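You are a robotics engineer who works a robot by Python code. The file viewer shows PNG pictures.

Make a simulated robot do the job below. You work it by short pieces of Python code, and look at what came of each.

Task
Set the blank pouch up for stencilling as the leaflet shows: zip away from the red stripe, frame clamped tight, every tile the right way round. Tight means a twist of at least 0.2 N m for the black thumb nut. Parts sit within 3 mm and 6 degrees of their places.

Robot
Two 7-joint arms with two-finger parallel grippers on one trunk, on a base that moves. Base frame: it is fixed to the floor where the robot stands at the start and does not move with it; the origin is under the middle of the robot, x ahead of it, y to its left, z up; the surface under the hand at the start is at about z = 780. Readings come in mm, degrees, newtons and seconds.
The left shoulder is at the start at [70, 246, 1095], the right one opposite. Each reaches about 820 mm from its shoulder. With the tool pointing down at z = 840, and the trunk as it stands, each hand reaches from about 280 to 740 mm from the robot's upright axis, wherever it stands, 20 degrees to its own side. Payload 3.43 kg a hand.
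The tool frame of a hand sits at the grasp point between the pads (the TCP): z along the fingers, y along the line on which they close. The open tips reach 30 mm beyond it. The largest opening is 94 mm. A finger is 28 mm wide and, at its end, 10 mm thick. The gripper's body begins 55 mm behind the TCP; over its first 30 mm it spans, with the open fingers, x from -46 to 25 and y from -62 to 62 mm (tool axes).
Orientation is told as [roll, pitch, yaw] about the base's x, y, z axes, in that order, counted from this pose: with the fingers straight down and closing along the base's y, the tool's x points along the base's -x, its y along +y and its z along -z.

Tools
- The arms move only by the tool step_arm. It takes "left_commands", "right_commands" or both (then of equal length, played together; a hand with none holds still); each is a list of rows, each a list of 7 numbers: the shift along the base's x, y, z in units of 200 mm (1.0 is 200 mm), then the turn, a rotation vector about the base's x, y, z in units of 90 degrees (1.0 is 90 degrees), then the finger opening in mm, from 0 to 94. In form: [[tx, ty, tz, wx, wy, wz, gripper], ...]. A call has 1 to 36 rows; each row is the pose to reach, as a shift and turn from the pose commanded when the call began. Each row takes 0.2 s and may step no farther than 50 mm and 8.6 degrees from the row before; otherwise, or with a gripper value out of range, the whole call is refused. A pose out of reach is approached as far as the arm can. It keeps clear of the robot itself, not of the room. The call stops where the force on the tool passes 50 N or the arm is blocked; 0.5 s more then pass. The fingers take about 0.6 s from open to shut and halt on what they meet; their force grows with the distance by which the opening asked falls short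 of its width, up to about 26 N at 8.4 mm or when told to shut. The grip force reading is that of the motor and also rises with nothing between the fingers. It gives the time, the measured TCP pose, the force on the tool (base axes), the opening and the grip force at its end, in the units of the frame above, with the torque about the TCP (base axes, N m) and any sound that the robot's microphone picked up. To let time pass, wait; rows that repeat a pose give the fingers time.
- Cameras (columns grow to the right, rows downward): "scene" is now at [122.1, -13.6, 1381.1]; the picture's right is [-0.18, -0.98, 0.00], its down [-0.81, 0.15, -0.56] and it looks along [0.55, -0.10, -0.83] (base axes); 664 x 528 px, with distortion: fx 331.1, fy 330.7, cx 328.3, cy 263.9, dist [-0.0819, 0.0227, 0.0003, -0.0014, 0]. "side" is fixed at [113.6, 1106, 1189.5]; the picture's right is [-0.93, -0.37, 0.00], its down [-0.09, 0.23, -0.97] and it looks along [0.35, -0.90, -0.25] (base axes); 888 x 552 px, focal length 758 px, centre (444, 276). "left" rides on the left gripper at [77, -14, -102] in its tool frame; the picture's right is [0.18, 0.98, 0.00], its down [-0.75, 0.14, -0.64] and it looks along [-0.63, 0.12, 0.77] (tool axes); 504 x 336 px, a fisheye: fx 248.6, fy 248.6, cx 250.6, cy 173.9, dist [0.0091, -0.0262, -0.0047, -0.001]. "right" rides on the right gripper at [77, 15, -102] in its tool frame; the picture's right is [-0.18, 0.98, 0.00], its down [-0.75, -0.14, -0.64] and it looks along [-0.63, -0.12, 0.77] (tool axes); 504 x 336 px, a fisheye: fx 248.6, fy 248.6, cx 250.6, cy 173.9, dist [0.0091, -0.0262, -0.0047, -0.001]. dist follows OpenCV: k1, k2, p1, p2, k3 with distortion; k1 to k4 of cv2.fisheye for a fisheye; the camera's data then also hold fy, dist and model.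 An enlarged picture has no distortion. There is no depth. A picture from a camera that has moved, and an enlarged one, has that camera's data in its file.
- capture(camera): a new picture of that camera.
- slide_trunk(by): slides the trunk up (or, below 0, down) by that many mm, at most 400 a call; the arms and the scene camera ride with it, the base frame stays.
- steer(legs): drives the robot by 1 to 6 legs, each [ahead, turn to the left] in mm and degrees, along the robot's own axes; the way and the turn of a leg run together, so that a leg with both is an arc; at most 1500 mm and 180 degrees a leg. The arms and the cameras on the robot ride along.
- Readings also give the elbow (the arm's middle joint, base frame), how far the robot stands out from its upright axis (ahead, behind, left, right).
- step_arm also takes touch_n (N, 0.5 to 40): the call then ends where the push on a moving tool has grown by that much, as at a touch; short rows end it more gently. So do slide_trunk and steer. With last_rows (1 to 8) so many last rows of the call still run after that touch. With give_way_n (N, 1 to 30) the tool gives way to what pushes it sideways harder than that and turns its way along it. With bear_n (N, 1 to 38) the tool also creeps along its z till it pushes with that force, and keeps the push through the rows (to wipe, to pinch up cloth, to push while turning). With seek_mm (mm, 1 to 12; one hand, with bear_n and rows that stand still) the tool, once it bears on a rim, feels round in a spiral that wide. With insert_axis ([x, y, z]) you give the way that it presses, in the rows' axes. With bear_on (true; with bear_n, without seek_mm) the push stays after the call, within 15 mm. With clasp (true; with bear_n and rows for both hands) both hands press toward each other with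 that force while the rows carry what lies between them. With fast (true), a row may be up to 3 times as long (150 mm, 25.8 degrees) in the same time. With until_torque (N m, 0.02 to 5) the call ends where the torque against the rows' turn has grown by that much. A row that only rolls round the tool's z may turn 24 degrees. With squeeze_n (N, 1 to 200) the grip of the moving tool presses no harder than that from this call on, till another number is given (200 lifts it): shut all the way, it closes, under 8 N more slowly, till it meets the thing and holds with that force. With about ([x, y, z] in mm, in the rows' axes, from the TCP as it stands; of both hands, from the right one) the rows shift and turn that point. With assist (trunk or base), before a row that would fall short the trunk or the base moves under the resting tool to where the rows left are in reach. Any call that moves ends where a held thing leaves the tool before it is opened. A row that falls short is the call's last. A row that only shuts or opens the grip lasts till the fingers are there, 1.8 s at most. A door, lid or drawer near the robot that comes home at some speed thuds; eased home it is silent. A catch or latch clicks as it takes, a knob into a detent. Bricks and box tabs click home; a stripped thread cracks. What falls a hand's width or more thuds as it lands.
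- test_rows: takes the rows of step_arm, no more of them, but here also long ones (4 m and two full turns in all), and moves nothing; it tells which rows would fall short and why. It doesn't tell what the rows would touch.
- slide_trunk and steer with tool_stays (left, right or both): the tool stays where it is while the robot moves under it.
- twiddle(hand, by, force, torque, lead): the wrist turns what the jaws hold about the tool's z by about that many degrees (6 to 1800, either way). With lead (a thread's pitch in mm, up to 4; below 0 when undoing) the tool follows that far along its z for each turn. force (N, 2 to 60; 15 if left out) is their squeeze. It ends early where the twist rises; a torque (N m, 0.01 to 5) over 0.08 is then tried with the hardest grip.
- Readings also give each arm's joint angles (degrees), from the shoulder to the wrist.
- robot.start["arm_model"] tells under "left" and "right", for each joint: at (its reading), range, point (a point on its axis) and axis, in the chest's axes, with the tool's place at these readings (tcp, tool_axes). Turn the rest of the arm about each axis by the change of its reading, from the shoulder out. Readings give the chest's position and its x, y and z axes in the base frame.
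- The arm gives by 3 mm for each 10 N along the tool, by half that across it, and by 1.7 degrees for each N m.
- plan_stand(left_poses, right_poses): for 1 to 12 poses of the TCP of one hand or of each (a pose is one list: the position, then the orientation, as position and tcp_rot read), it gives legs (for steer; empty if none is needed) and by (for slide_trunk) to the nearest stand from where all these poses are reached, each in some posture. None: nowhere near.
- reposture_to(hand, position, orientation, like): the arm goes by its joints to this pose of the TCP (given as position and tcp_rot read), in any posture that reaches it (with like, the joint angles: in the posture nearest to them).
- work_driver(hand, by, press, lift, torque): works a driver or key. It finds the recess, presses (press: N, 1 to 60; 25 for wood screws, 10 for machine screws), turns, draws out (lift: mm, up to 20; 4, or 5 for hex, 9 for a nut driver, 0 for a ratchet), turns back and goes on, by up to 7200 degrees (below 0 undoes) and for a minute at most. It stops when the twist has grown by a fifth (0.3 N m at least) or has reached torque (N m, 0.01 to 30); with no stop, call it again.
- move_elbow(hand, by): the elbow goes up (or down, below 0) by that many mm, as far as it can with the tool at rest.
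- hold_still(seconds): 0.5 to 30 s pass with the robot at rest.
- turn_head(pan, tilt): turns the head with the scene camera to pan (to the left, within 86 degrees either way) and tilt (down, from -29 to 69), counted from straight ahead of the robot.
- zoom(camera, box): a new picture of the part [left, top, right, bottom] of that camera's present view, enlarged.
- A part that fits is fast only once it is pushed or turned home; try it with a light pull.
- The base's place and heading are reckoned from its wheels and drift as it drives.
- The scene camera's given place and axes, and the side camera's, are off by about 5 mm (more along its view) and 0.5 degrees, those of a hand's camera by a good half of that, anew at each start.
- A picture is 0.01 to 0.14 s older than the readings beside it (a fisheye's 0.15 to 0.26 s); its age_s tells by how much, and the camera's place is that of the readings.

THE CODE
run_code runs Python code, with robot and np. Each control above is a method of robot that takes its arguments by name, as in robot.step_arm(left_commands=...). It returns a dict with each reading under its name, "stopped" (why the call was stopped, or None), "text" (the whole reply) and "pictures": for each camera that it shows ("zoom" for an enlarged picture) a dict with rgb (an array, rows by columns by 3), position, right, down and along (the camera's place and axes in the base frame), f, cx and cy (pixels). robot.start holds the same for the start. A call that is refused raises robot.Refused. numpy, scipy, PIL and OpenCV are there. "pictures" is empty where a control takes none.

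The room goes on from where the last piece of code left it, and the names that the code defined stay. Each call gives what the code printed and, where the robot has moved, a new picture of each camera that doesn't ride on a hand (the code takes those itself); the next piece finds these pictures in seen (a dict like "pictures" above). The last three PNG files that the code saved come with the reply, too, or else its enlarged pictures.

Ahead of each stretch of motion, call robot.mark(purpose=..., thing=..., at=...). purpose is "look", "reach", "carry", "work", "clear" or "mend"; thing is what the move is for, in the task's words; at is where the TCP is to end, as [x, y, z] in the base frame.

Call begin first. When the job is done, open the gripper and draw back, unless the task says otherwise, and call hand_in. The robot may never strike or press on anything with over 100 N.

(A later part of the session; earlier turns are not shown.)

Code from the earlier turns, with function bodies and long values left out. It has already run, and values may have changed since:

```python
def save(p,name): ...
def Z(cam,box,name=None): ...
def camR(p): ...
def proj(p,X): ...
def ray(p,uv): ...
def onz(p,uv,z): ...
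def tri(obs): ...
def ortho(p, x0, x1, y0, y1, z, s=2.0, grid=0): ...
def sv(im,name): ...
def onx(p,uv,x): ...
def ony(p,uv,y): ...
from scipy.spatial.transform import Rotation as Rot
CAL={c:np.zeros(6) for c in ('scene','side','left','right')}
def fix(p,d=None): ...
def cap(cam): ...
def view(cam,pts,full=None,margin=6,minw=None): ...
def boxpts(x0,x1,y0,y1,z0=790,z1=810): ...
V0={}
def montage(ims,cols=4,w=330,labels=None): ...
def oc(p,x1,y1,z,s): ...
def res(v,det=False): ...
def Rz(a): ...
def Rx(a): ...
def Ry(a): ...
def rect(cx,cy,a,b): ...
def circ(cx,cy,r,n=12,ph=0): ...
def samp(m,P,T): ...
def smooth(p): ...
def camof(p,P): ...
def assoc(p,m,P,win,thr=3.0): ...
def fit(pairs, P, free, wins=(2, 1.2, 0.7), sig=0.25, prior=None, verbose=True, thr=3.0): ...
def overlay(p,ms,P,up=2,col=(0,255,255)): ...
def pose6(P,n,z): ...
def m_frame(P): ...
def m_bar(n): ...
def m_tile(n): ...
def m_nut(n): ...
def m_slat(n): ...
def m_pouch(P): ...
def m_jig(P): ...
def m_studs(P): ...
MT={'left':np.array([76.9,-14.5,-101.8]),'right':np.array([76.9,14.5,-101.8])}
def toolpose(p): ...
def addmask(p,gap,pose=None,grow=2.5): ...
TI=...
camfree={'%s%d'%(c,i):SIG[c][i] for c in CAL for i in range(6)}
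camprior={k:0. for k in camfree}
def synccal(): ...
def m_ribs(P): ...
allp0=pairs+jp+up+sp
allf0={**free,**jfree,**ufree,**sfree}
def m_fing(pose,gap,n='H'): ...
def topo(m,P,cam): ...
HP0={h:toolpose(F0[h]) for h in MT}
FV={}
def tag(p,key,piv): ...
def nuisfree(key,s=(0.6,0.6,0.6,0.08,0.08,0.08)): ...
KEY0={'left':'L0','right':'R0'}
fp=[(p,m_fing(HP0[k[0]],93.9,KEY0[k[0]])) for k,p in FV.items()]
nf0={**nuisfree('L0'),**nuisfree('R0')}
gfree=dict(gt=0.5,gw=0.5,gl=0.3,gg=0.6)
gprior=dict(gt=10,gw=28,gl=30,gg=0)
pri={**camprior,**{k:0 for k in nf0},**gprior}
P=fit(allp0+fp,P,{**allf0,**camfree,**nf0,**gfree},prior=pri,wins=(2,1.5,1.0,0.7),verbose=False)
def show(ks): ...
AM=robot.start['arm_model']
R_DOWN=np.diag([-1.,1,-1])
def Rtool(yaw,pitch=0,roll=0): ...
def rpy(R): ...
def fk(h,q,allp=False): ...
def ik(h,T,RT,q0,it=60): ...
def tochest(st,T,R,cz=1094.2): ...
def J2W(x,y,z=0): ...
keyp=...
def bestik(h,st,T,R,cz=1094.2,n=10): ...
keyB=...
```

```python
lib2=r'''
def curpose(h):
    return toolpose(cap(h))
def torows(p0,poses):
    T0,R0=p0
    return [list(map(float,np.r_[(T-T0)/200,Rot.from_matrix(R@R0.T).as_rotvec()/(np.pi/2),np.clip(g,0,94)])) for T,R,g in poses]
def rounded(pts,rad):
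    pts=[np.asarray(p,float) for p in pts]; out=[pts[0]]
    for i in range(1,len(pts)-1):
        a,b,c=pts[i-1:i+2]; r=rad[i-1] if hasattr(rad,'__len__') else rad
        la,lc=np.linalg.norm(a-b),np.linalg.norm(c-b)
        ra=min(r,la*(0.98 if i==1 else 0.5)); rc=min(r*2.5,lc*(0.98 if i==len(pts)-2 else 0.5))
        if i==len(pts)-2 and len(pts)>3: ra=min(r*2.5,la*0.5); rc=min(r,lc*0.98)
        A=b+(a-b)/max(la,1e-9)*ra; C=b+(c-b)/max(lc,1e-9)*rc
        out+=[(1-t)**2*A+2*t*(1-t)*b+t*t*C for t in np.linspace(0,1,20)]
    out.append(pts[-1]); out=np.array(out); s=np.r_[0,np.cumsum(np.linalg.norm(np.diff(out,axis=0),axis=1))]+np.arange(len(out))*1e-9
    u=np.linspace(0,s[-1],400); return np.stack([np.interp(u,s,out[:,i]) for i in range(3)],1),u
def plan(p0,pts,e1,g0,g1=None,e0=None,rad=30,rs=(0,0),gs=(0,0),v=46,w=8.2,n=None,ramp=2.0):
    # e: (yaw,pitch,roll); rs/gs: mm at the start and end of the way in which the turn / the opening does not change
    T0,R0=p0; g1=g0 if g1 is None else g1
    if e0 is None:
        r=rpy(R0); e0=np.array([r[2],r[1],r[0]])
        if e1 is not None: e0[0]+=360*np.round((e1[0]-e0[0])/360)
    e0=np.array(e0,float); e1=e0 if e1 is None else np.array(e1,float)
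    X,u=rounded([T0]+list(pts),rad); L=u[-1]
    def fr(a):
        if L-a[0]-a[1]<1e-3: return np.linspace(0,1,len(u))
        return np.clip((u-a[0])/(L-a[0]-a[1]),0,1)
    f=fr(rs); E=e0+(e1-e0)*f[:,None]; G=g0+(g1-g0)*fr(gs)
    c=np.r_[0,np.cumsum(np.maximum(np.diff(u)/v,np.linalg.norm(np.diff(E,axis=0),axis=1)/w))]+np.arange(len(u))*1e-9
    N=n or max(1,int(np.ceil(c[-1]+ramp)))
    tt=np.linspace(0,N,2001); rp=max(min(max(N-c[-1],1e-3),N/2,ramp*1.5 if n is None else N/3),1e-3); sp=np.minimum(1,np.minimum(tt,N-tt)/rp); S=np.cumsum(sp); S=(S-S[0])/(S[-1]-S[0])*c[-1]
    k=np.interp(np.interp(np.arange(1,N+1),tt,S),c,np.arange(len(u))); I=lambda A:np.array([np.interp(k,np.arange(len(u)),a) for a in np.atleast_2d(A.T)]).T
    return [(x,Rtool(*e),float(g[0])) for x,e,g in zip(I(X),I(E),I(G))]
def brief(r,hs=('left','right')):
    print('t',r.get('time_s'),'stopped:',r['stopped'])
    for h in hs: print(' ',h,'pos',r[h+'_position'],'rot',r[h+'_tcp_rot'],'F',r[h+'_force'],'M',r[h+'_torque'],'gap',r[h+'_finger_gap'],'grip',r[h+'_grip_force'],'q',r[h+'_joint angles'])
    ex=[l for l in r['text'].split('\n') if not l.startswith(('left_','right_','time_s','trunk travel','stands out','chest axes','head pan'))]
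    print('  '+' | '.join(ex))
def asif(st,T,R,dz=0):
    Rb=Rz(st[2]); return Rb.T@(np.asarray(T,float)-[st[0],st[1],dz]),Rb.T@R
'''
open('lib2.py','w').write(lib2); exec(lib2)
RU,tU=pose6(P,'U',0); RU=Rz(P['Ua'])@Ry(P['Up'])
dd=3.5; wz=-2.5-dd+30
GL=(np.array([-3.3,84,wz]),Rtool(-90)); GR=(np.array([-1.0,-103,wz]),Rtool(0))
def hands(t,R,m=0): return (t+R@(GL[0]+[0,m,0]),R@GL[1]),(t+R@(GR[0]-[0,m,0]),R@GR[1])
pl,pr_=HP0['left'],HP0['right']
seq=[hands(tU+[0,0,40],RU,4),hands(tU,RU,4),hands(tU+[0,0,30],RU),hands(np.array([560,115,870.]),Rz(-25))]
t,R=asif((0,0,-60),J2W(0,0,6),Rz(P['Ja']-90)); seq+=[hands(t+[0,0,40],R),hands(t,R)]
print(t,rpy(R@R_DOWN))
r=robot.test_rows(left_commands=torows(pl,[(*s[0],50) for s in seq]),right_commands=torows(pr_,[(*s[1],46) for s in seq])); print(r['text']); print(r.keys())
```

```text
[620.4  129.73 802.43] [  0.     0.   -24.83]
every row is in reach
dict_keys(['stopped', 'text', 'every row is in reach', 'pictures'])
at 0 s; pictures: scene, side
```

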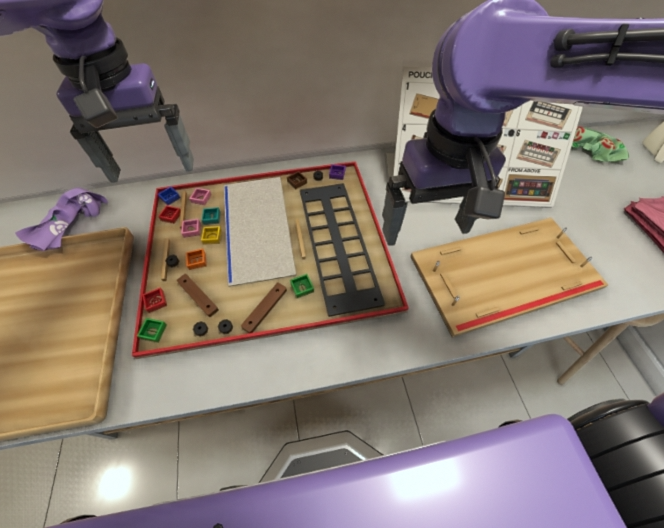

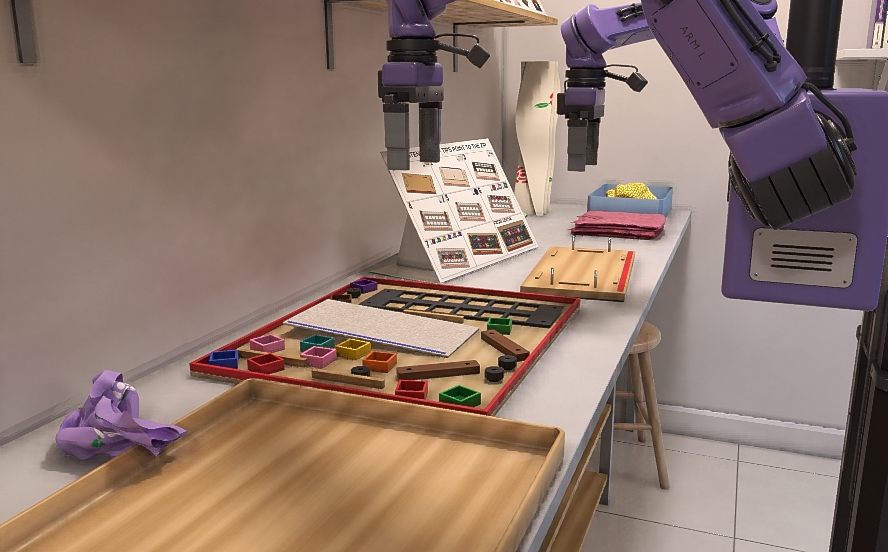

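```python
def tst(h,st,lst,dz=0,p0=None):
    p0=p0 or HP0[h]; poses=[]; yaw=rpy(p0[1])[2]
    for T,y in lst:
        t,R=asif(st,T,Rtool(y),dz); yr=y-st[2]; k=int(abs(yr-yaw)//120)
        prev=poses[-1][0] if poses else p0[0]
        for i in range(k): f=(i+1)/(k+1); poses.append((prev+(t-prev)*f,Rtool(yaw+(yr-yaw)*f),40))
        poses.append((t,R,40)); yaw=yr
    return robot.test_rows(**{h+'_commands':torows(p0,poses)})['text']
for st,dz in [((65,-322,-20),0),((65,-322,-20),70)]:
    print('B',st,dz)
    for nm,l in {'frame':[([572,-122,818],0),(J2W(0,0,37),-85)],'bar1':[([490,185,818],-145),(J2W(0,163,45),-175)],'bar1b':[([490,185,818],35),(J2W(0,163,45),5)],'bar2':[([435,52,818],-44),(J2W(0,-163,45),5)],
      'n1':[([410,176,820],0),(J2W(-42,163,55),-20)],'n2':[([406,129,820],0),(J2W(42,163,55),-20)],'n3':[([583,241,820],90),(J2W(-42,-163,55),-20)],'n4':[([786,-117,820],-90),(J2W(42,-163,55),-20)],'g2':[([468,-28,824],-78),(J2W(31,-115,43),95)]}.items():
        print('  ',nm,tst('left',st,l,dz))
st=(108,-219,-25); print('C')
for nm,l in {'green1':[([426,270,824],-22),(J2W(31,115,43),-85)],'blue':[([782,252,824],-55),(J2W(-31,97,43),5)],'pink1':[([774,185,824],66),(J2W(31,69,43),-85)],'red2':[([492,271,824],-74),(J2W(31,-23,43),-85)],'brown':[([784,-62,824],-63),(J2W(-31,-115,43),-85)],'s6':[(J2W(31,-115,43),95)],'yellow':[([640,157,824],-7),(J2W(-31,-23,43),95)]}.items():
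    print('  ',nm,tst('left',st,l))
```

```text
B (65, -322, -20) 0
   frame every row is in reach
   bar1 left hand would fall short: row 3 (row 3: joint 4 at its end (1 is at the shoulder); short by 252.0 mm and 15.0 degrees; another posture of the arm reaches the last pose; with assist the robot looks for a place from which the rows are in reach)
   bar1b left hand would fall short: row 2 (row 2: joint 4 at its end (1 is at the shoulder); short by 258.0 mm and 16.0 degrees; another posture of the arm reaches the last pose; with assist the robot looks for a place from which the rows are in reach)
   bar2 left hand would fall short: row 2 (row 2: joint 4 at its end (1 is at the shoulder); short by 613.0 mm and 44.0 degrees; another posture of the arm reaches the last pose; with assist the robot looks for a place from which the rows are in reach)
   n1 left hand would fall short: row 2 (row 2: joint 4 at its end (1 is at the shoulder); short by 359.0 mm and 15.0 degrees; another posture of the arm reaches the last pose; with assist the robot looks for a place from which the rows are in reach)
   n2 left hand would fall short: row 2 (row 2: joint 4 at its end (1 is at the shoulder); short by 325.0 mm and 14.0 degrees; another posture of the arm reaches the last pose; with assist the robot looks for a place from which the rows are in reach)
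   n3 left hand would fall short: row 2 (row 2: the arm would meet the other arm; short by 86.0 mm and 10.0 degrees; the last pose is in reach with the trunk moved by 50.0 mm; with assist the robot looks for a place from which the rows are in reach)
   n4 every row is in reach
   g2 left hand would fall short: row 3 (row 3: the arm would meet the robot's body; short by 42.0 mm and 13.0 degrees; another posture of the arm reaches the last pose; with assist the robot looks for a place from which the rows are in reach)
B (65, -322, -20) 70
   frame every row is in reach
   bar1 every row is in reach
   bar1b every row is in reach
   bar2 every row is in reach
   n1 left hand would fall short: row 2 (row 2: joint 4 at its end (1 is at the shoulder); short by 309.0 mm and 13.0 degrees; another posture of the arm reaches the last pose; with assist the robot looks for a place from which the rows are in reach)
   n2 every row is in reach
   n3 every row is in reach
   n4 every row is in reach
   g2 left hand would fall short: row 3 (row 3: the arm would meet the robot's body; short by 46.0 mm and 15.0 degrees; another posture of the arm reaches the last pose; with assist the robot looks for a place from which the rows are in reach)
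C
   green1 left hand would fall short: row 1, 2 (row 1: joint 2 at its end (1 is at the shoulder); short by 132.0 mm and 0.0 degrees; another posture of the arm reaches the last pose; with assist the robot looks for a place from which the rows are in reach)
   blue every row is in reach
   pink1 every row is in reach
   red2 left hand would fall short: row 2 (row 2: joint 4 at its end (1 is at the shoulder); short by 591.0 mm and 8.0 degrees; another posture of the arm reaches the last pose; with assist the robot looks for a place from which the rows are in reach)
   brown left hand would fall short: row 2 (row 2: the arm would meet the other arm; short by 58.0 mm and 2.0 degrees; no clear posture reaches the last pose from here; it does with the base 100.0 mm ahead and 0.0 to the left; it does with the tool turned by [-8.0, -29.0, 0.0] degrees about the base axes; with assist the robot looks for a place from which the rows are in reach)
   s6 left hand would fall short: row 1 (row 1: the arm would meet the robot's body; short by 90.0 mm and 25.0 degrees; another posture of the arm reaches the last pose; with assist the robot looks for a place from which the rows are in reach)
   yellow left hand would fall short: row 2 (row 2: the arm would meet the robot's body; short by 120.0 mm and 18.0 degrees; the last pose is in reach with the trunk moved by 50.0 mm; with assist the robot looks for a place from which the rows are in reach)
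at 0 s; pictures: scene, side
```

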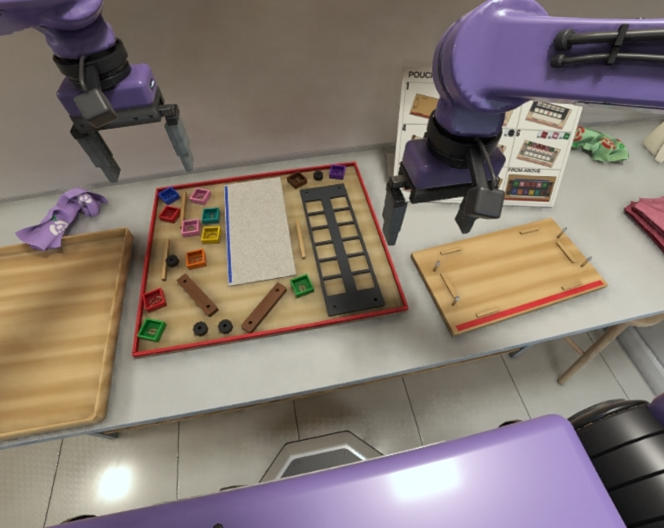

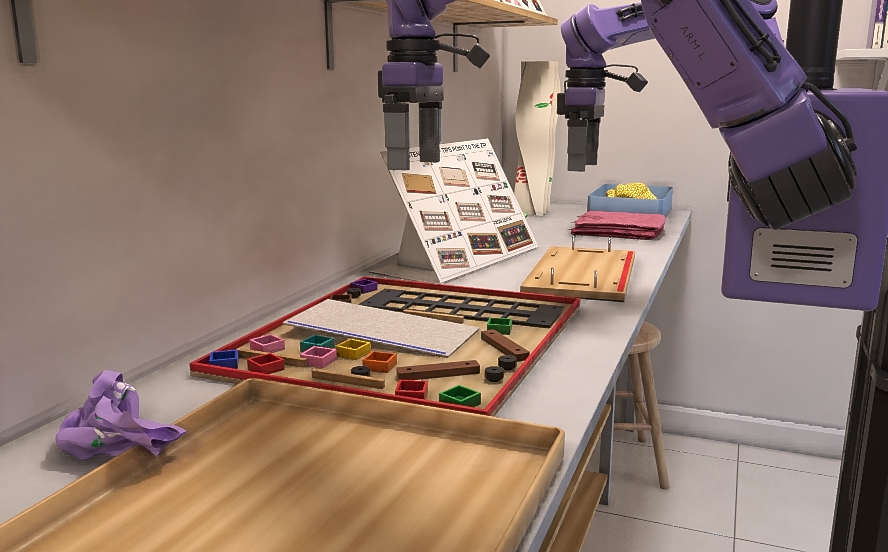

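```python
def ypr(R): r=rpy(R); return np.array([r[2],r[1],r[0]])
def both(pl,pr,al,ar,kl,kr):
    n=max(len(plan(pl,*al,**kl)),len(plan(pr,*ar,**kr)))
    return dict(left_commands=torows(pl,plan(pl,*al,n=n,**kl)),right_commands=torows(pr,plan(pr,*ar,n=n,**kr)))
hl,hr=hands(tU+RU@[0,0,26],RU,4.2)
print(hl[0],ypr(hl[1]),hr[0],ypr(hr[1]))
rows=both(HP0['left'],HP0['right'],([hl[0]+[-5,0,70],hl[0]],ypr(hl[1]),94,50),([hr[0]+[-15,-5,70],hr[0]],ypr(hr[1]),94,46),dict(rad=60,rs=(0,25),gs=(0,60)),dict(rad=60,rs=(0,25),gs=(0,60)))
print(len(rows['left_commands']),robot.test_rows(**rows)['text'])
robot.mark(purpose='reach',thing='blank pouch',at=[float(v) for v in hands(tU,RU)[0][0]])
r=robot.step_arm(**rows); brief(r)
F1={c:cap(c) for c in CAL}; HP1={h:toolpose(F1[h]) for h in MT}
for h in MT: print(h,HP1[h][0],ypr(HP1[h][1]))
sv(np.hstack([F1['left']['rgb'],F1['right']['rgb']]),'a.png')
```

```text
[636.15 138.99 848.04] [-90.11   0.     3.86] [638.07 -56.42 848.19] [-0.11 -3.86  0.  ]
14 every row is in reach
t 3.4 stopped: None
  left pos [635.9, 139.8, 849.5] rot [3.8, 0.1, -90.0] F [-0.1, -0.4, 0.9] M [-0.02, 0.0, 0.01] gap 50.0 grip 0.1 q [106.9, 13.7, 46.5, 61.9, -35.8, -74.2, -34.3]
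  right pos [636.9, -55.9, 850.4] rot [0.0, -3.7, -0.2] F [0.2, 0.4, -0.5] M [0.02, 0.02, 0.03] gap 46.2 grip 0.0 q [103.6, 0.8, 47.0, 50.7, -30.4, -77.6, 59.6]
  left joints allow a turn about the tool's z of: [150.0, -240.0] | right joints allow a turn about the tool's z of: [130.0, -240.0] | robot x, y, heading: [-1.5, -0.8, -0.0] | chest position: [1.0, 0.0, 1094.7]
left [636.23 139.15 849.6 ] [-89.91   0.06   3.8 ]
right [637.22 -56.04 849.69] [-0.09 -3.72  0.05]
at 3 s; pictures: scene, side, a.png
```

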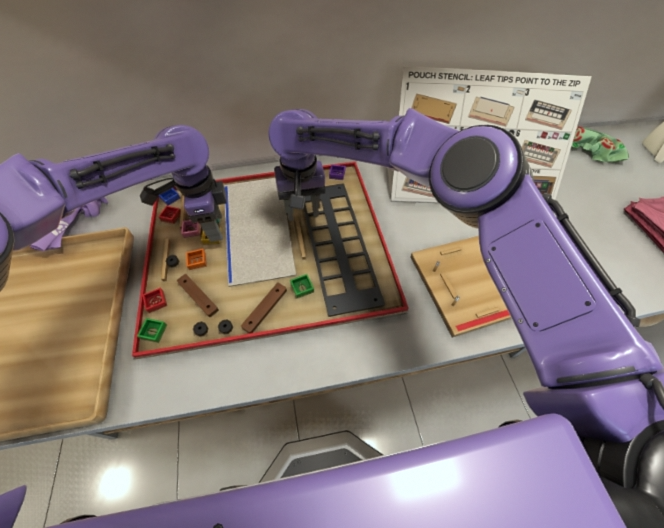

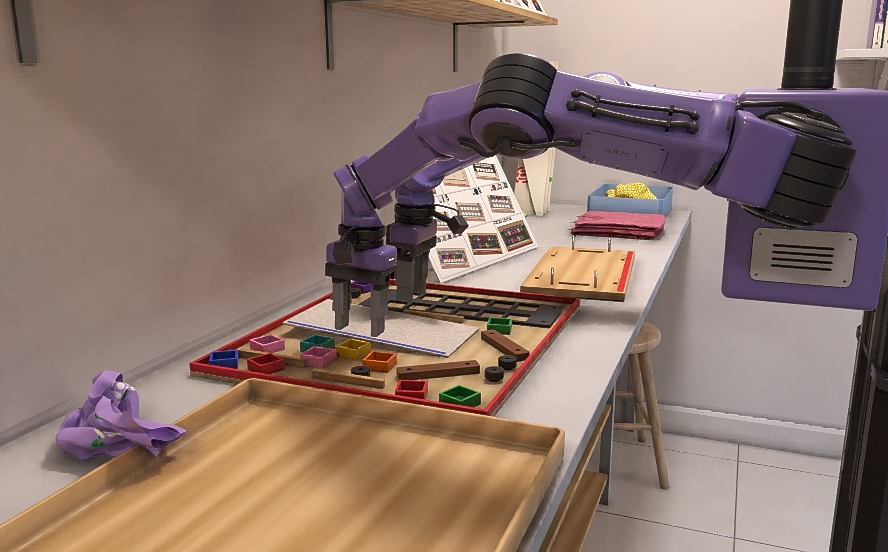

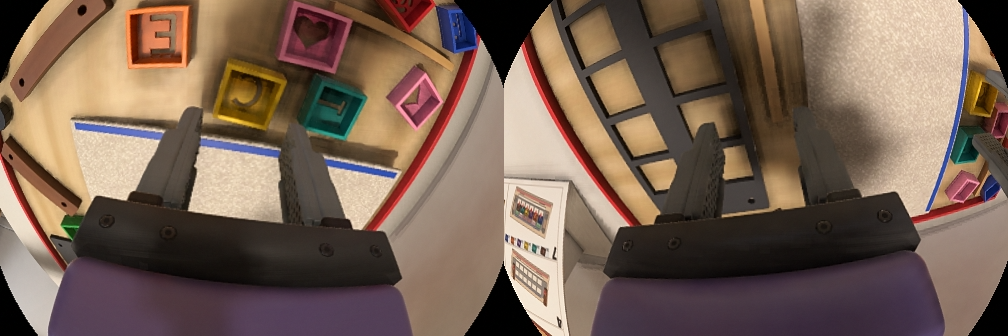

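```python
def hz(h,box,key,pose,gap):
    p=Z(h,box); p['cam']=h; addmask(p,gap,pose); tag(p,key,pose[0]); return p
def nomask(p): q=dict(p); q.pop('mask',None); return q
V1=[hz('left',[120,0,290,170],'L1',HP1['left'],50),hz('left',[260,0,450,190],'L1',HP1['left'],50),hz('right',[60,0,270,210],'R1',HP1['right'],46),hz('right',[220,0,400,180],'R1',HP1['right'],46)]
def seen_pairs(p,ms):
    out=[]; q=camof(p,P); H,W=p['rgb'].shape[:2]
    for m in ms:
        T=topo(m,P,q['position']); X,_=samp(m,P,T); uv=proj(q,X); ok=((X-q['position'])@q['along']>10)&(uv[:,0]>0)&(uv[:,0]<W)&(uv[:,1]>0)&(uv[:,1]<H)
        if ok.sum()>8: out.append((p,m))
    return out
MTI={n:m_tile(n) for n in TI}
p1=sum([seen_pairs(p,list(MTI.values())+[m_pouch]) for p in V1[:2]],[])+sum([seen_pairs(p,[m_frame,m_slat('S1'),m_pouch]) for p in V1[2:]],[])
p1+=[(nomask(p),m_fing(HP1[p['cam']],50 if p['cam']=='left' else 46.2,'L1' if p['cam']=='left' else 'R1')) for p in V1]
nf1={**nuisfree('L1'),**nuisfree('R1')}
for k in nf1: P.setdefault(k,0.); pri[k]=0
P=fit(p1,P,nf1,prior=pri,wins=(1.5,1,0.6),verbose=2)
P=fit(allp0+fp+p1,P,{**allf0,**camfree,**nf0,**nf1,**gfree},prior=pri,wins=(1.0,0.7),verbose=False); synccal()
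show(nf0); show(nf1); show(gfree); print(CAL); show('zf Ux Uy Uz Ua Up UW UL Ut Jx Jy Jz Ja S1x S1y Fx Fy Fa yellowx yellowy tealx tealy')
sv(montage([overlay(p,list(MTI.values())+[m_pouch,m_frame,m_slat('S1'),m_fing(HP1[p['cam']],50 if p['cam']=='left' else 46.2,'L1' if p['cam']=='left' else 'R1')],P) for p in V1],2,700),'a.png')
Z('scene',[395,65,595,130],'b.png');
```

```text
n 824 median|r| 0.08 inl 0.91
L1_0=0.66(0.08)  L1_1=0.84(0.09)  L1_2=-0.57(0.12)  L1_3=-0.04(0.06)  L1_4=-0.02(0.05)  L1_5=-0.01(0.03)  R1_0=0.72(0.14)  R1_1=-0.18(0.10)  R1_2=-0.44(0.19)  R1_3=0.00(0.07)  R1_4=-0.02(0.07)  R1_5=0.03(0.05)
L0_0=-0.46  L0_1=0.17  L0_2=-0.00  L0_3=-0.01  L0_4=0.03  L0_5=0.07  R0_0=0.06  R0_1=-0.79  R0_2=0.65  R0_3=0.03  R0_4=-0.03  R0_5=-0.04
L1_0=0.35  L1_1=0.81  L1_2=-0.34  L1_3=-0.02  L1_4=-0.01  L1_5=-0.01  R1_0=0.40  R1_1=-0.17  R1_2=-0.22  R1_3=-0.00  R1_4=-0.01  R1_5=0.03
gt=9.59  gw=27.53  gl=29.99  gg=1.39
{'scene': array([ 1.72, -1.43,  1.91, -0.26,  0.15,  0.44]), 'side': array([ 1.98,  3.86, -1.5 , -0.  , -0.38,  0.24]), 'left': array([ 4.13, -0.72,  0.81,  0.06,  0.24, -0.19]), 'right': array([-1.98, -0.08, -2.52, -0.2 ,  0.13,  0.33])}
zf=786.40  Ux=642.30  Uy=50.83  Uz=798.56  Ua=-0.11  Up=-3.86  UW=139.92  UL=287.14  Ut=4.58  Jx=422.23  Jy=-472.35  Jz=796.62  Ja=5.17  S1x=592.32  S1y=-41.78  Fx=572.00  Fy=-122.45  Fa=0.71  yellowx=640.12  yellowy=156.82  tealx=700.93  tealy=158.33
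at 3 s; pictures: a.png, b.png
```

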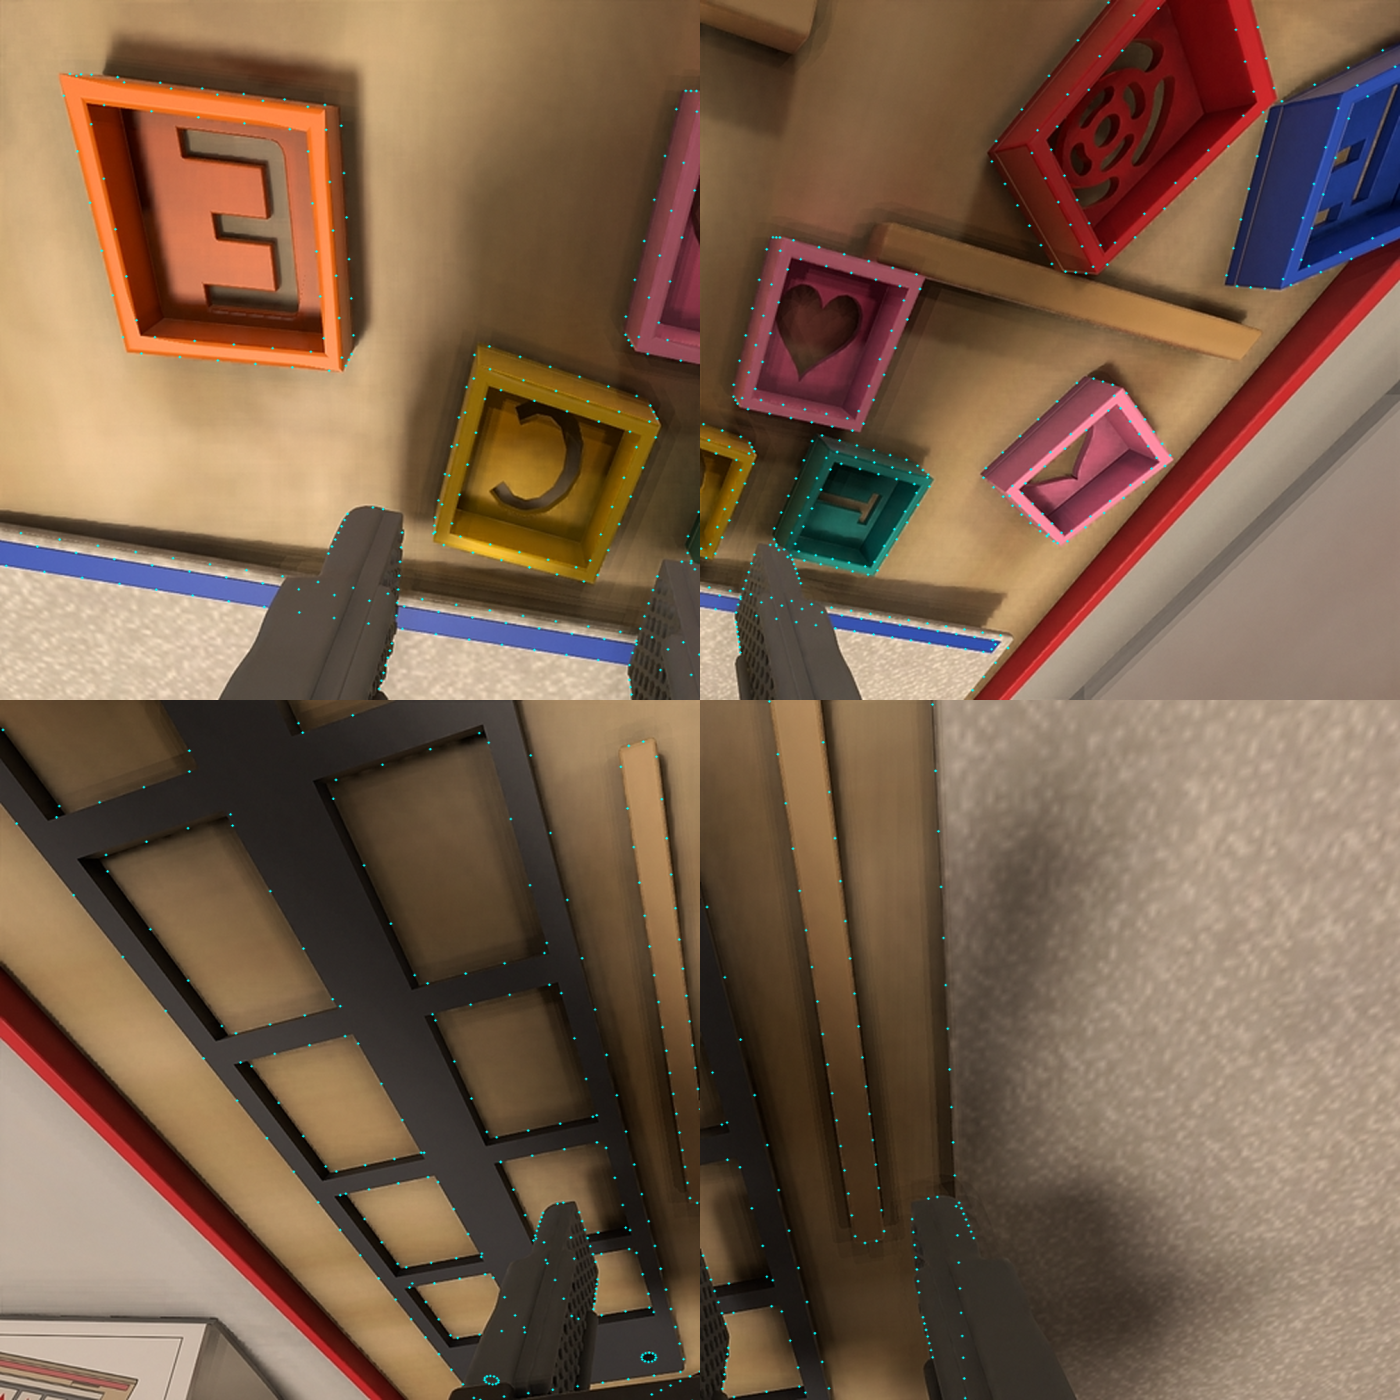

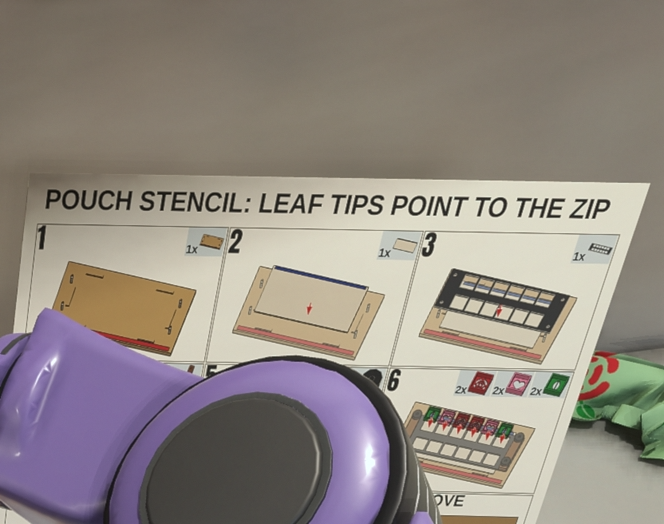

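```python
def truepose(pose,key):
    d=np.array([P.get('%s_%d'%(key,i),0.) for i in range(6)]); return pose[0]+d[:3],Rot.from_rotvec(np.radians(d[3:])).as_matrix()@pose[1]
tU=np.array([P['Ux'],P['Uy'],P['Uz']]); RU=Rz(P['Ua'])@Ry(P['Up'])
pl,pr_=truepose(HP1['left'],'L1'),truepose(HP1['right'],'R1')
hl,hr=hands(tU,RU,4.0)
print(hl[0]-pl[0],hr[0]-pr_[0])
rows=both(pl,pr_,([hl[0]+RU@[0,0,14],hl[0]],ypr(hl[1]),50),([hr[0]+RU@[0,0,14],hr[0]],ypr(hr[1]),46),dict(rad=5,v=6,rs=(0,12),ramp=1),dict(rad=5,v=6,rs=(0,12),ramp=1))
r=robot.step_arm(**rows,touch_n=4); brief(r)
F2={c:cap(c) for c in MT}; HP2={h:toolpose(F2[h]) for h in MT}
for h,g in zip(MT,(hl,hr)): print(h,HP2[h][0]-g[0],ypr(HP2[h][1]))
V2=[hz('left',[140,40,370,200],'L2',HP2['left'],50),hz('right',[140,40,370,200],'R2',HP2['right'],46)]
sv(np.hstack([p['rgb'] for p in V2]),'a.png')
```

```text
[  0.98  -1.12 -26.97] [  1.88   0.05 -27.03]
t 5.4 stopped: None
  left pos [637.4, 137.0, 821.4] rot [3.9, -0.1, -90.5] F [-1.7, 0.6, -0.2] M [-0.02, -0.01, 0.0] gap 50.0 grip 0.1 q [103.9, 12.5, 45.7, 59.9, -36.9, -71.6, -36.0]
  right pos [640.4, -56.5, 822.4] rot [0.0, -3.7, -0.2] F [1.1, -0.8, 0.0] M [0.01, -0.01, 0.01] gap 46.2 grip 0.1 q [99.8, 0.2, 47.4, 48.1, -32.7, -76.2, 58.6]
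  left joints allow a turn about the tool's z of: [150.0, -240.0] | right joints allow a turn about the tool's z of: [130.0, -240.0] | robot x, y, heading: [-1.5, -0.8, -0.0] | chest position: [-0.1, 0.5, 1093.5]
left [-0.49 -2.   -2.54] [-90.37   0.1    3.77]
right [ 1.36 -0.97  0.15] [-0.04 -3.73  0.13]
at 5 s; pictures: scene, side, a.png
```

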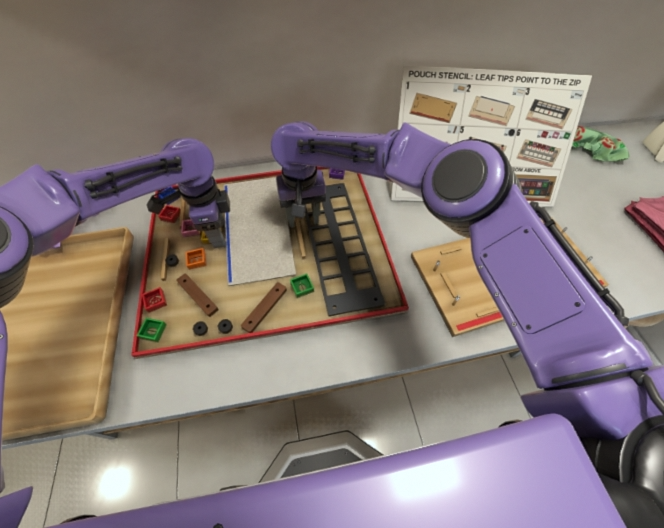

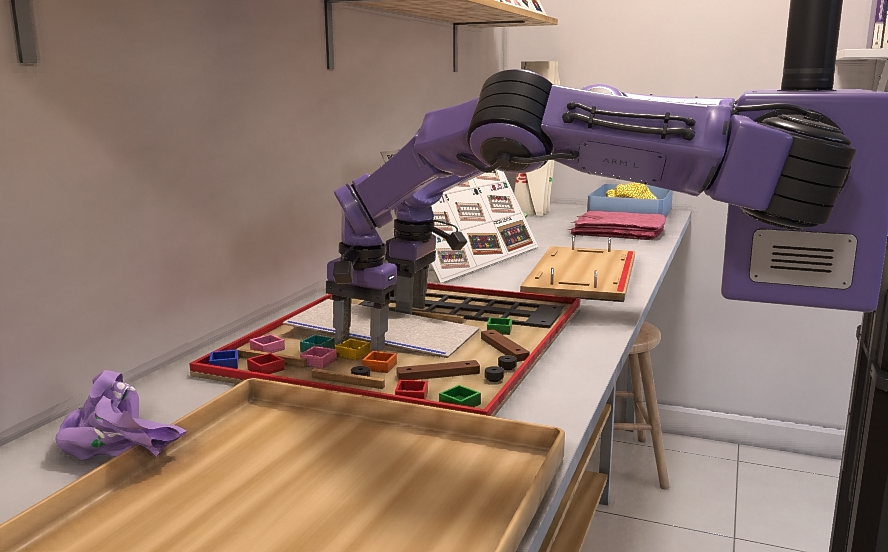

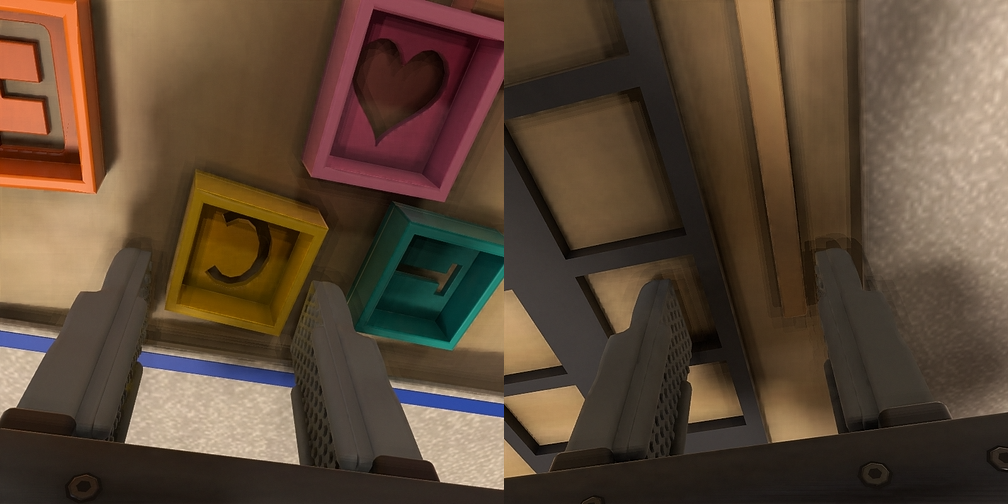

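```python
def locate(views,ms,key,s=(1.2,1.2,1.2,0.15,0.15,0.15),wins=(3,2,1.2,0.7),extra=None,verbose=True):
    global P
    nf=nuisfree(key,s)
    for k in nf: P.setdefault(k,0.); pri[k]=0
    pp=sum([seen_pairs(p,ms) for p in views],[])
    P=fit(pp,P,{**nf,**(extra or {})},prior={k:0 for k in nf},wins=wins,verbose=2 if verbose else False); return pp
p2=locate(V2[:1],list(MTI.values())+[m_pouch],'L2')+locate(V2[1:],[m_frame,m_slat('S1'),m_pouch],'R2')
pl,pr_=truepose(HP2['left'],'L2'),truepose(HP2['right'],'R2')
print(pl[0]-hl[0],ypr(pl[1]),pr_[0]-hr[0],ypr(pr_[1]))
```

```text
n 205 median|r| 0.09 inl 0.82
L2_0=-0.07(0.10)  L2_1=1.98(0.11)  L2_2=1.33(0.19)  L2_3=-0.01(0.13)  L2_4=-0.03(0.12)  L2_5=0.03(0.08)
n 90 median|r| 0.07 inl 0.91
R2_0=-0.90(0.20)  R2_1=0.15(0.11)  R2_2=-0.48(0.29)  R2_3=-0.03(0.13)  R2_4=-0.02(0.13)  R2_5=-0.01(0.09)
[-0.56 -0.02 -1.21] [-90.34   0.08   3.8 ] [ 0.46 -0.82 -0.33] [-0.05 -3.75  0.1 ]
at 5 s; pictures: none, as the robot has not moved
```

```python
robot.mark(purpose='reach',thing='blank pouch',at=[float(v) for v in hands(tU,RU)[0][0]])
ab=[float(v) for v in tU-pr_[0]]
r=robot.step_arm(left_commands=[[0,0,0,0,0,0,50]]*6,right_commands=[[0,0,0,0,0,0,46]]*6,clasp=True,bear_n=14,about=ab); brief(r)
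F3={c:cap(c) for c in MT}; HP3={h:toolpose(F3[h]) for h in MT}
V3=[hz('left',[140,40,370,200],'L3',HP3['left'],50),hz('right',[140,40,370,200],'R3',HP3['right'],46)]
sv(np.hstack([p['rgb'] for p in V3]),'a.png')
p3=locate(V3[:1],list(MTI.values()),'L3')+locate(V3[1:],[m_frame,m_slat('S1')],'R3')
pl,pr_=truepose(HP3['left'],'L3'),truepose(HP3['right'],'R3'); g=hands(tU,RU)
print(pl[0]-g[0][0],ypr(pl[1]),pr_[0]-g[1][0],ypr(pr_[1]))
```

```text
t 6.8 stopped: None
  left pos [638.2, 134.5, 822.9] rot [4.0, 0.8, -90.2] F [-1.4, 13.3, 1.7] M [0.32, -0.02, 0.03] gap 50.0 grip 0.1 q [103.8, 11.3, 45.3, 59.1, -36.7, -72.2, -35.2]
  right pos [639.5, -53.3, 824.0] rot [-0.9, -3.8, -0.3] F [0.6, -14.0, 1.3] M [-0.31, 0.07, -0.02] gap 43.2 grip 0.1 q [99.5, -1.4, 47.0, 46.3, -32.3, -77.4, 59.5]
  left joints allow a turn about the tool's z of: [150.0, -240.0] | right joints allow a turn about the tool's z of: [130.0, -240.0] | robot x, y, heading: [-1.5, -0.8, -0.0] | chest position: [-0.5, 0.5, 1093.5]
n 164 median|r| 0.07 inl 0.82
L3_0=-1.51(0.11)  L3_1=0.72(0.12)  L3_2=0.61(0.25)  L3_3=0.00(0.14)  L3_4=-0.01(0.13)  L3_5=-0.05(0.08)
n 98 median|r| 0.06 inl 0.91
R3_0=0.53(0.21)  R3_1=0.62(0.11)  R3_2=-0.61(0.31)  R3_3=-0.01(0.13)  R3_4=-0.01(0.13)  R3_5=0.03(0.09)
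[-0.44 -0.26 -1.3 ] [-90.17   0.85   3.86] [ 1.01 -0.63  0.31] [-0.25 -3.87 -0.97]
at 7 s; pictures: scene, side, a.png
```

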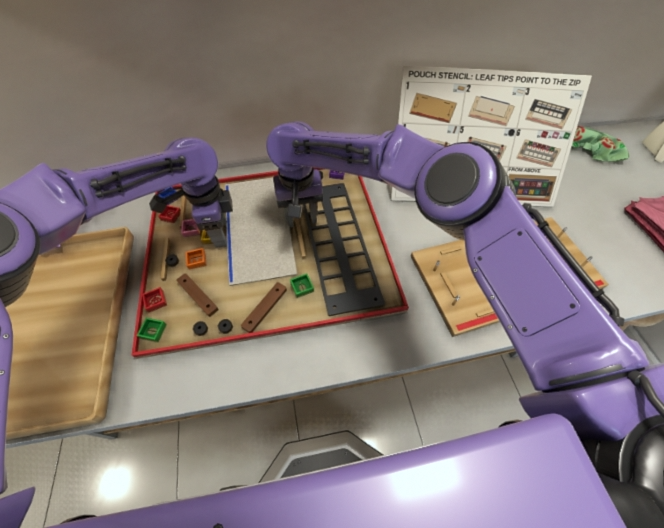

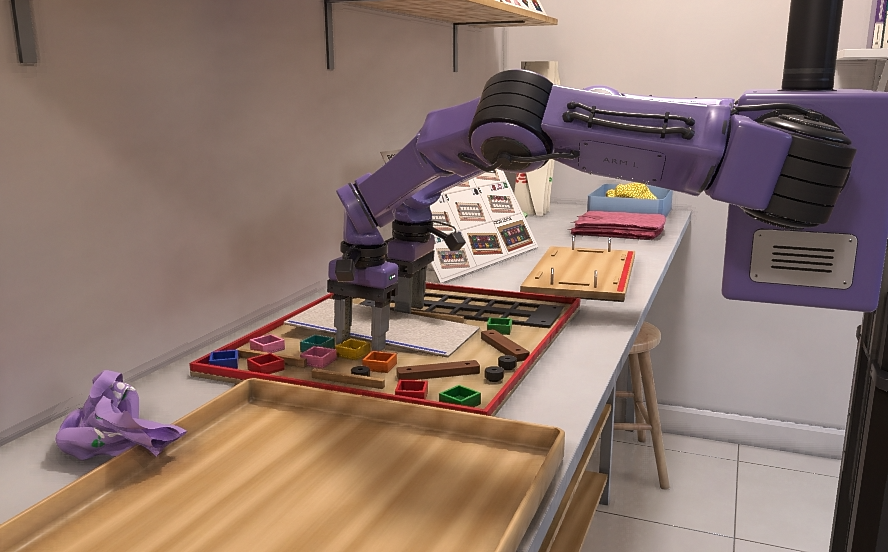

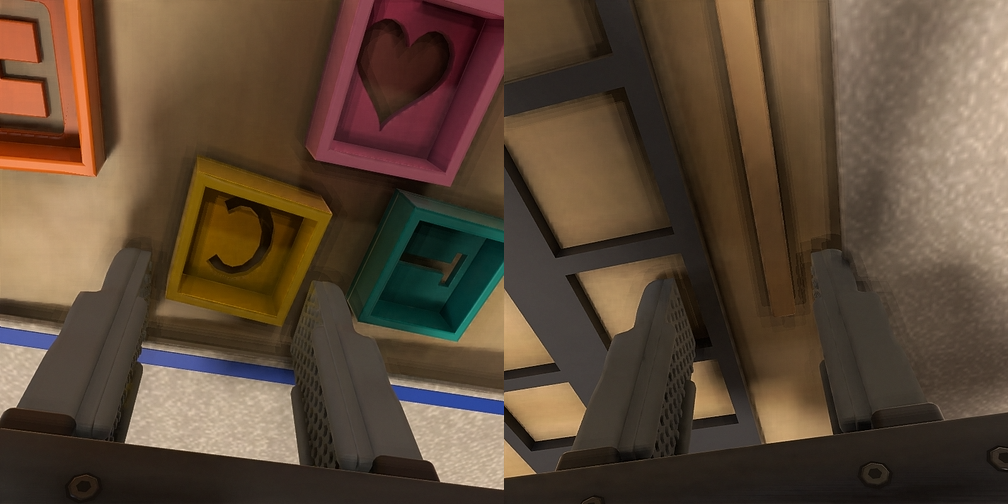

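```python
def clasprows(t0,R0,pts,R1,**k):
    ps=plan((t0,R0@R_DOWN),pts,ypr(R1@R_DOWN),0,**k); rows=torows((t0,R0@R_DOWN),ps)
    return dict(left_commands=[x[:6]+[50] for x in rows],right_commands=[x[:6]+[46] for x in rows])
robot.mark(purpose='carry',thing='blank pouch',at=[float(v) for v in hands(J2W(0,0,6),Rz(P['Ja']-90))[0][0]])
rows=clasprows(tU,RU,[tU+[-1,0,36]],Rz(P['Ua']),v=8,rs=(10,0),w=1.5)
print(len(rows['left_commands']))
r=robot.step_arm(**rows,clasp=True,bear_n=14,about=[float(v) for v in tU-pr_[0]]); brief(r)
zs=view('side',boxpts(495,790,-20,125,800,860)); zc=view('scene',boxpts(495,790,-20,125,800,860))
Q=dict(P); Q.update(Ux=tU[0]-1,Uz=tU[2]+36,Up=0,Ur=0)
sv(overlay(zs,[m_pouch],Q,1),'a.png')
```

```text
7
t 8.9 stopped: None
  left pos [638.7, 134.4, 858.2] rot [0.1, 0.9, -90.1] F [0.5, 14.5, -1.5] M [0.33, 0.03, 0.04] gap 50.0 grip 0.1 q [105.6, 10.3, 46.8, 55.2, -29.5, -82.0, -34.9]
  right pos [642.9, -53.0, 858.4] rot [-1.1, -0.4, -0.2] F [0.8, -14.4, 0.0] M [-0.35, 0.01, 0.01] gap 43.3 grip 0.0 q [100.7, -2.7, 48.8, 41.1, -25.6, -87.5, 59.5]
  left joints allow a turn about the tool's z of: [150.0, -240.0] | right joints allow a turn about the tool's z of: [120.0, -240.0] | robot x, y, heading: [-1.5, -0.8, -0.0] | chest position: [-0.0, 0.4, 1093.5]
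at 9 s; pictures: scene, side, a.png
```

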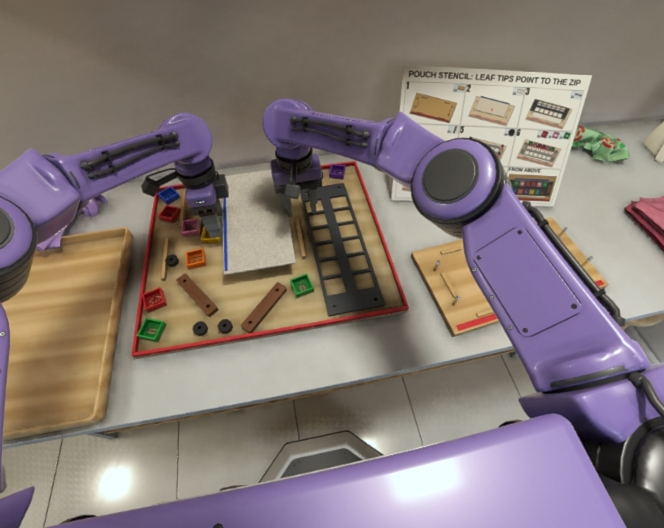

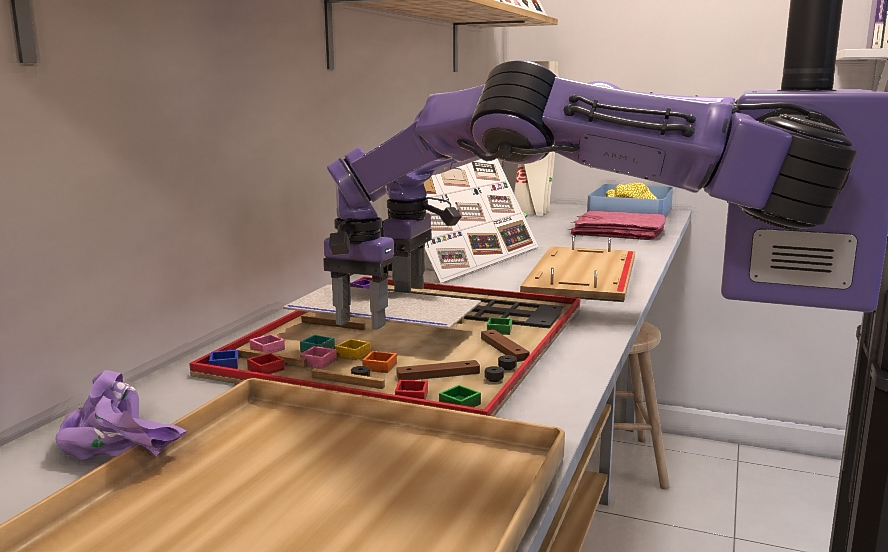

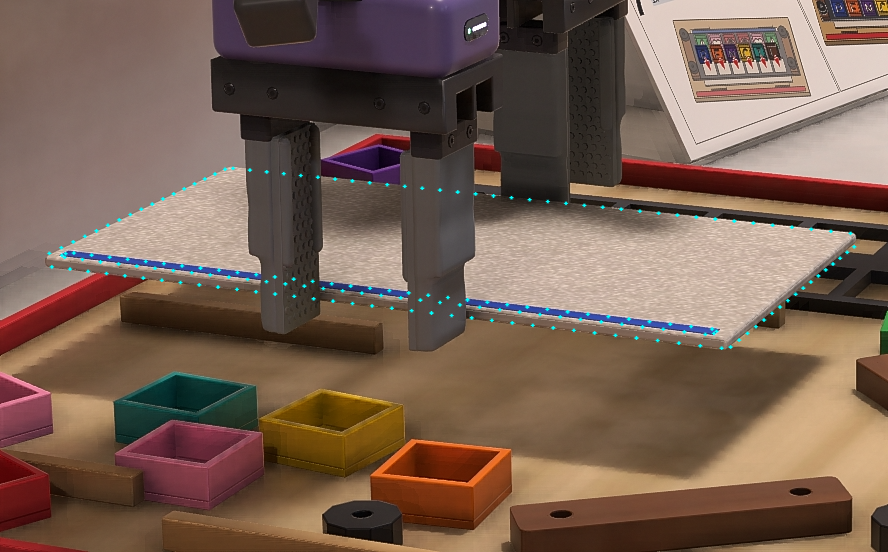

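```python
t0=tU+[-1,0,36]; R0_=Rz(P['Ua'])
offR=R0_.T@(np.array([642.3,-52.9,858.6])-t0); print(offR)
t1=np.array([560,118,866.]); R1_=Rz(-24.83)
rows=clasprows(t0,R0_,[t0+[-15,8,24],t1],R1_,v=16,w=3.5,rad=30)
print(len(rows['left_commands']))
r=robot.step_arm(**rows,clasp=True,bear_n=14,about=[float(v) for v in -R0_@offR]); brief(r)
ok=r['stopped'] is None and np.linalg.norm(r['left_force'][:2])>9 and np.linalg.norm(r['right_force'][:2])>9
if ok:
    r=robot.steer(legs=[[0,-60]]); brief(r)
```

```text
[   1.19 -103.73   24.04]
10
t 11.3 stopped: None
  left pos [588.9, 195.6, 889.4] rot [0.0, 1.0, -114.6] F [6.0, 13.3, -0.6] M [0.26, -0.16, 0.06] gap 50.1 grip 0.1 q [116.1, 27.2, 47.1, 78.9, -37.6, -80.3, -54.8]
  right pos [514.5, 23.9, 889.0] rot [-1.2, -0.1, -24.7] F [-5.9, -13.7, -0.3] M [-0.3, 0.18, -0.01] gap 43.2 grip 0.1 q [122.8, -4.7, 43.7, 77.9, -20.4, -71.0, 97.9]
  left joints allow a turn about the tool's z of: [130.0, -270.0] | right joints allow a turn about the tool's z of: [80.0, -310.0] | robot x, y, heading: [-1.5, -0.8, -0.0] | chest position: [-0.1, 0.8, 1093.5]
t 16.1 stopped: None
  left pos [474.5, -400.4, 889.9] rot [0.0, 0.8, -173.4] F [14.6, 2.0, -1.5] M [0.12, -0.3, 0.04] gap 50.1 grip 0.2 q [116.0, 27.2, 47.1, 78.7, -37.3, -80.3, -55.3]
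  right pos [289.3, -425.1, 888.9] rot [-1.3, -0.2, -83.4] F [-14.2, -1.4, -0.5] M [-0.15, 0.32, -0.03] gap 43.2 grip 0.0 q [123.0, -4.9, 43.5, 78.1, -20.3, -70.7, 98.2]
  robot x, y, heading: [2.6, -0.3, -58.2] | chest position: [0.2, 0.5, 1093.5]
at 16 s; pictures: scene, side
```

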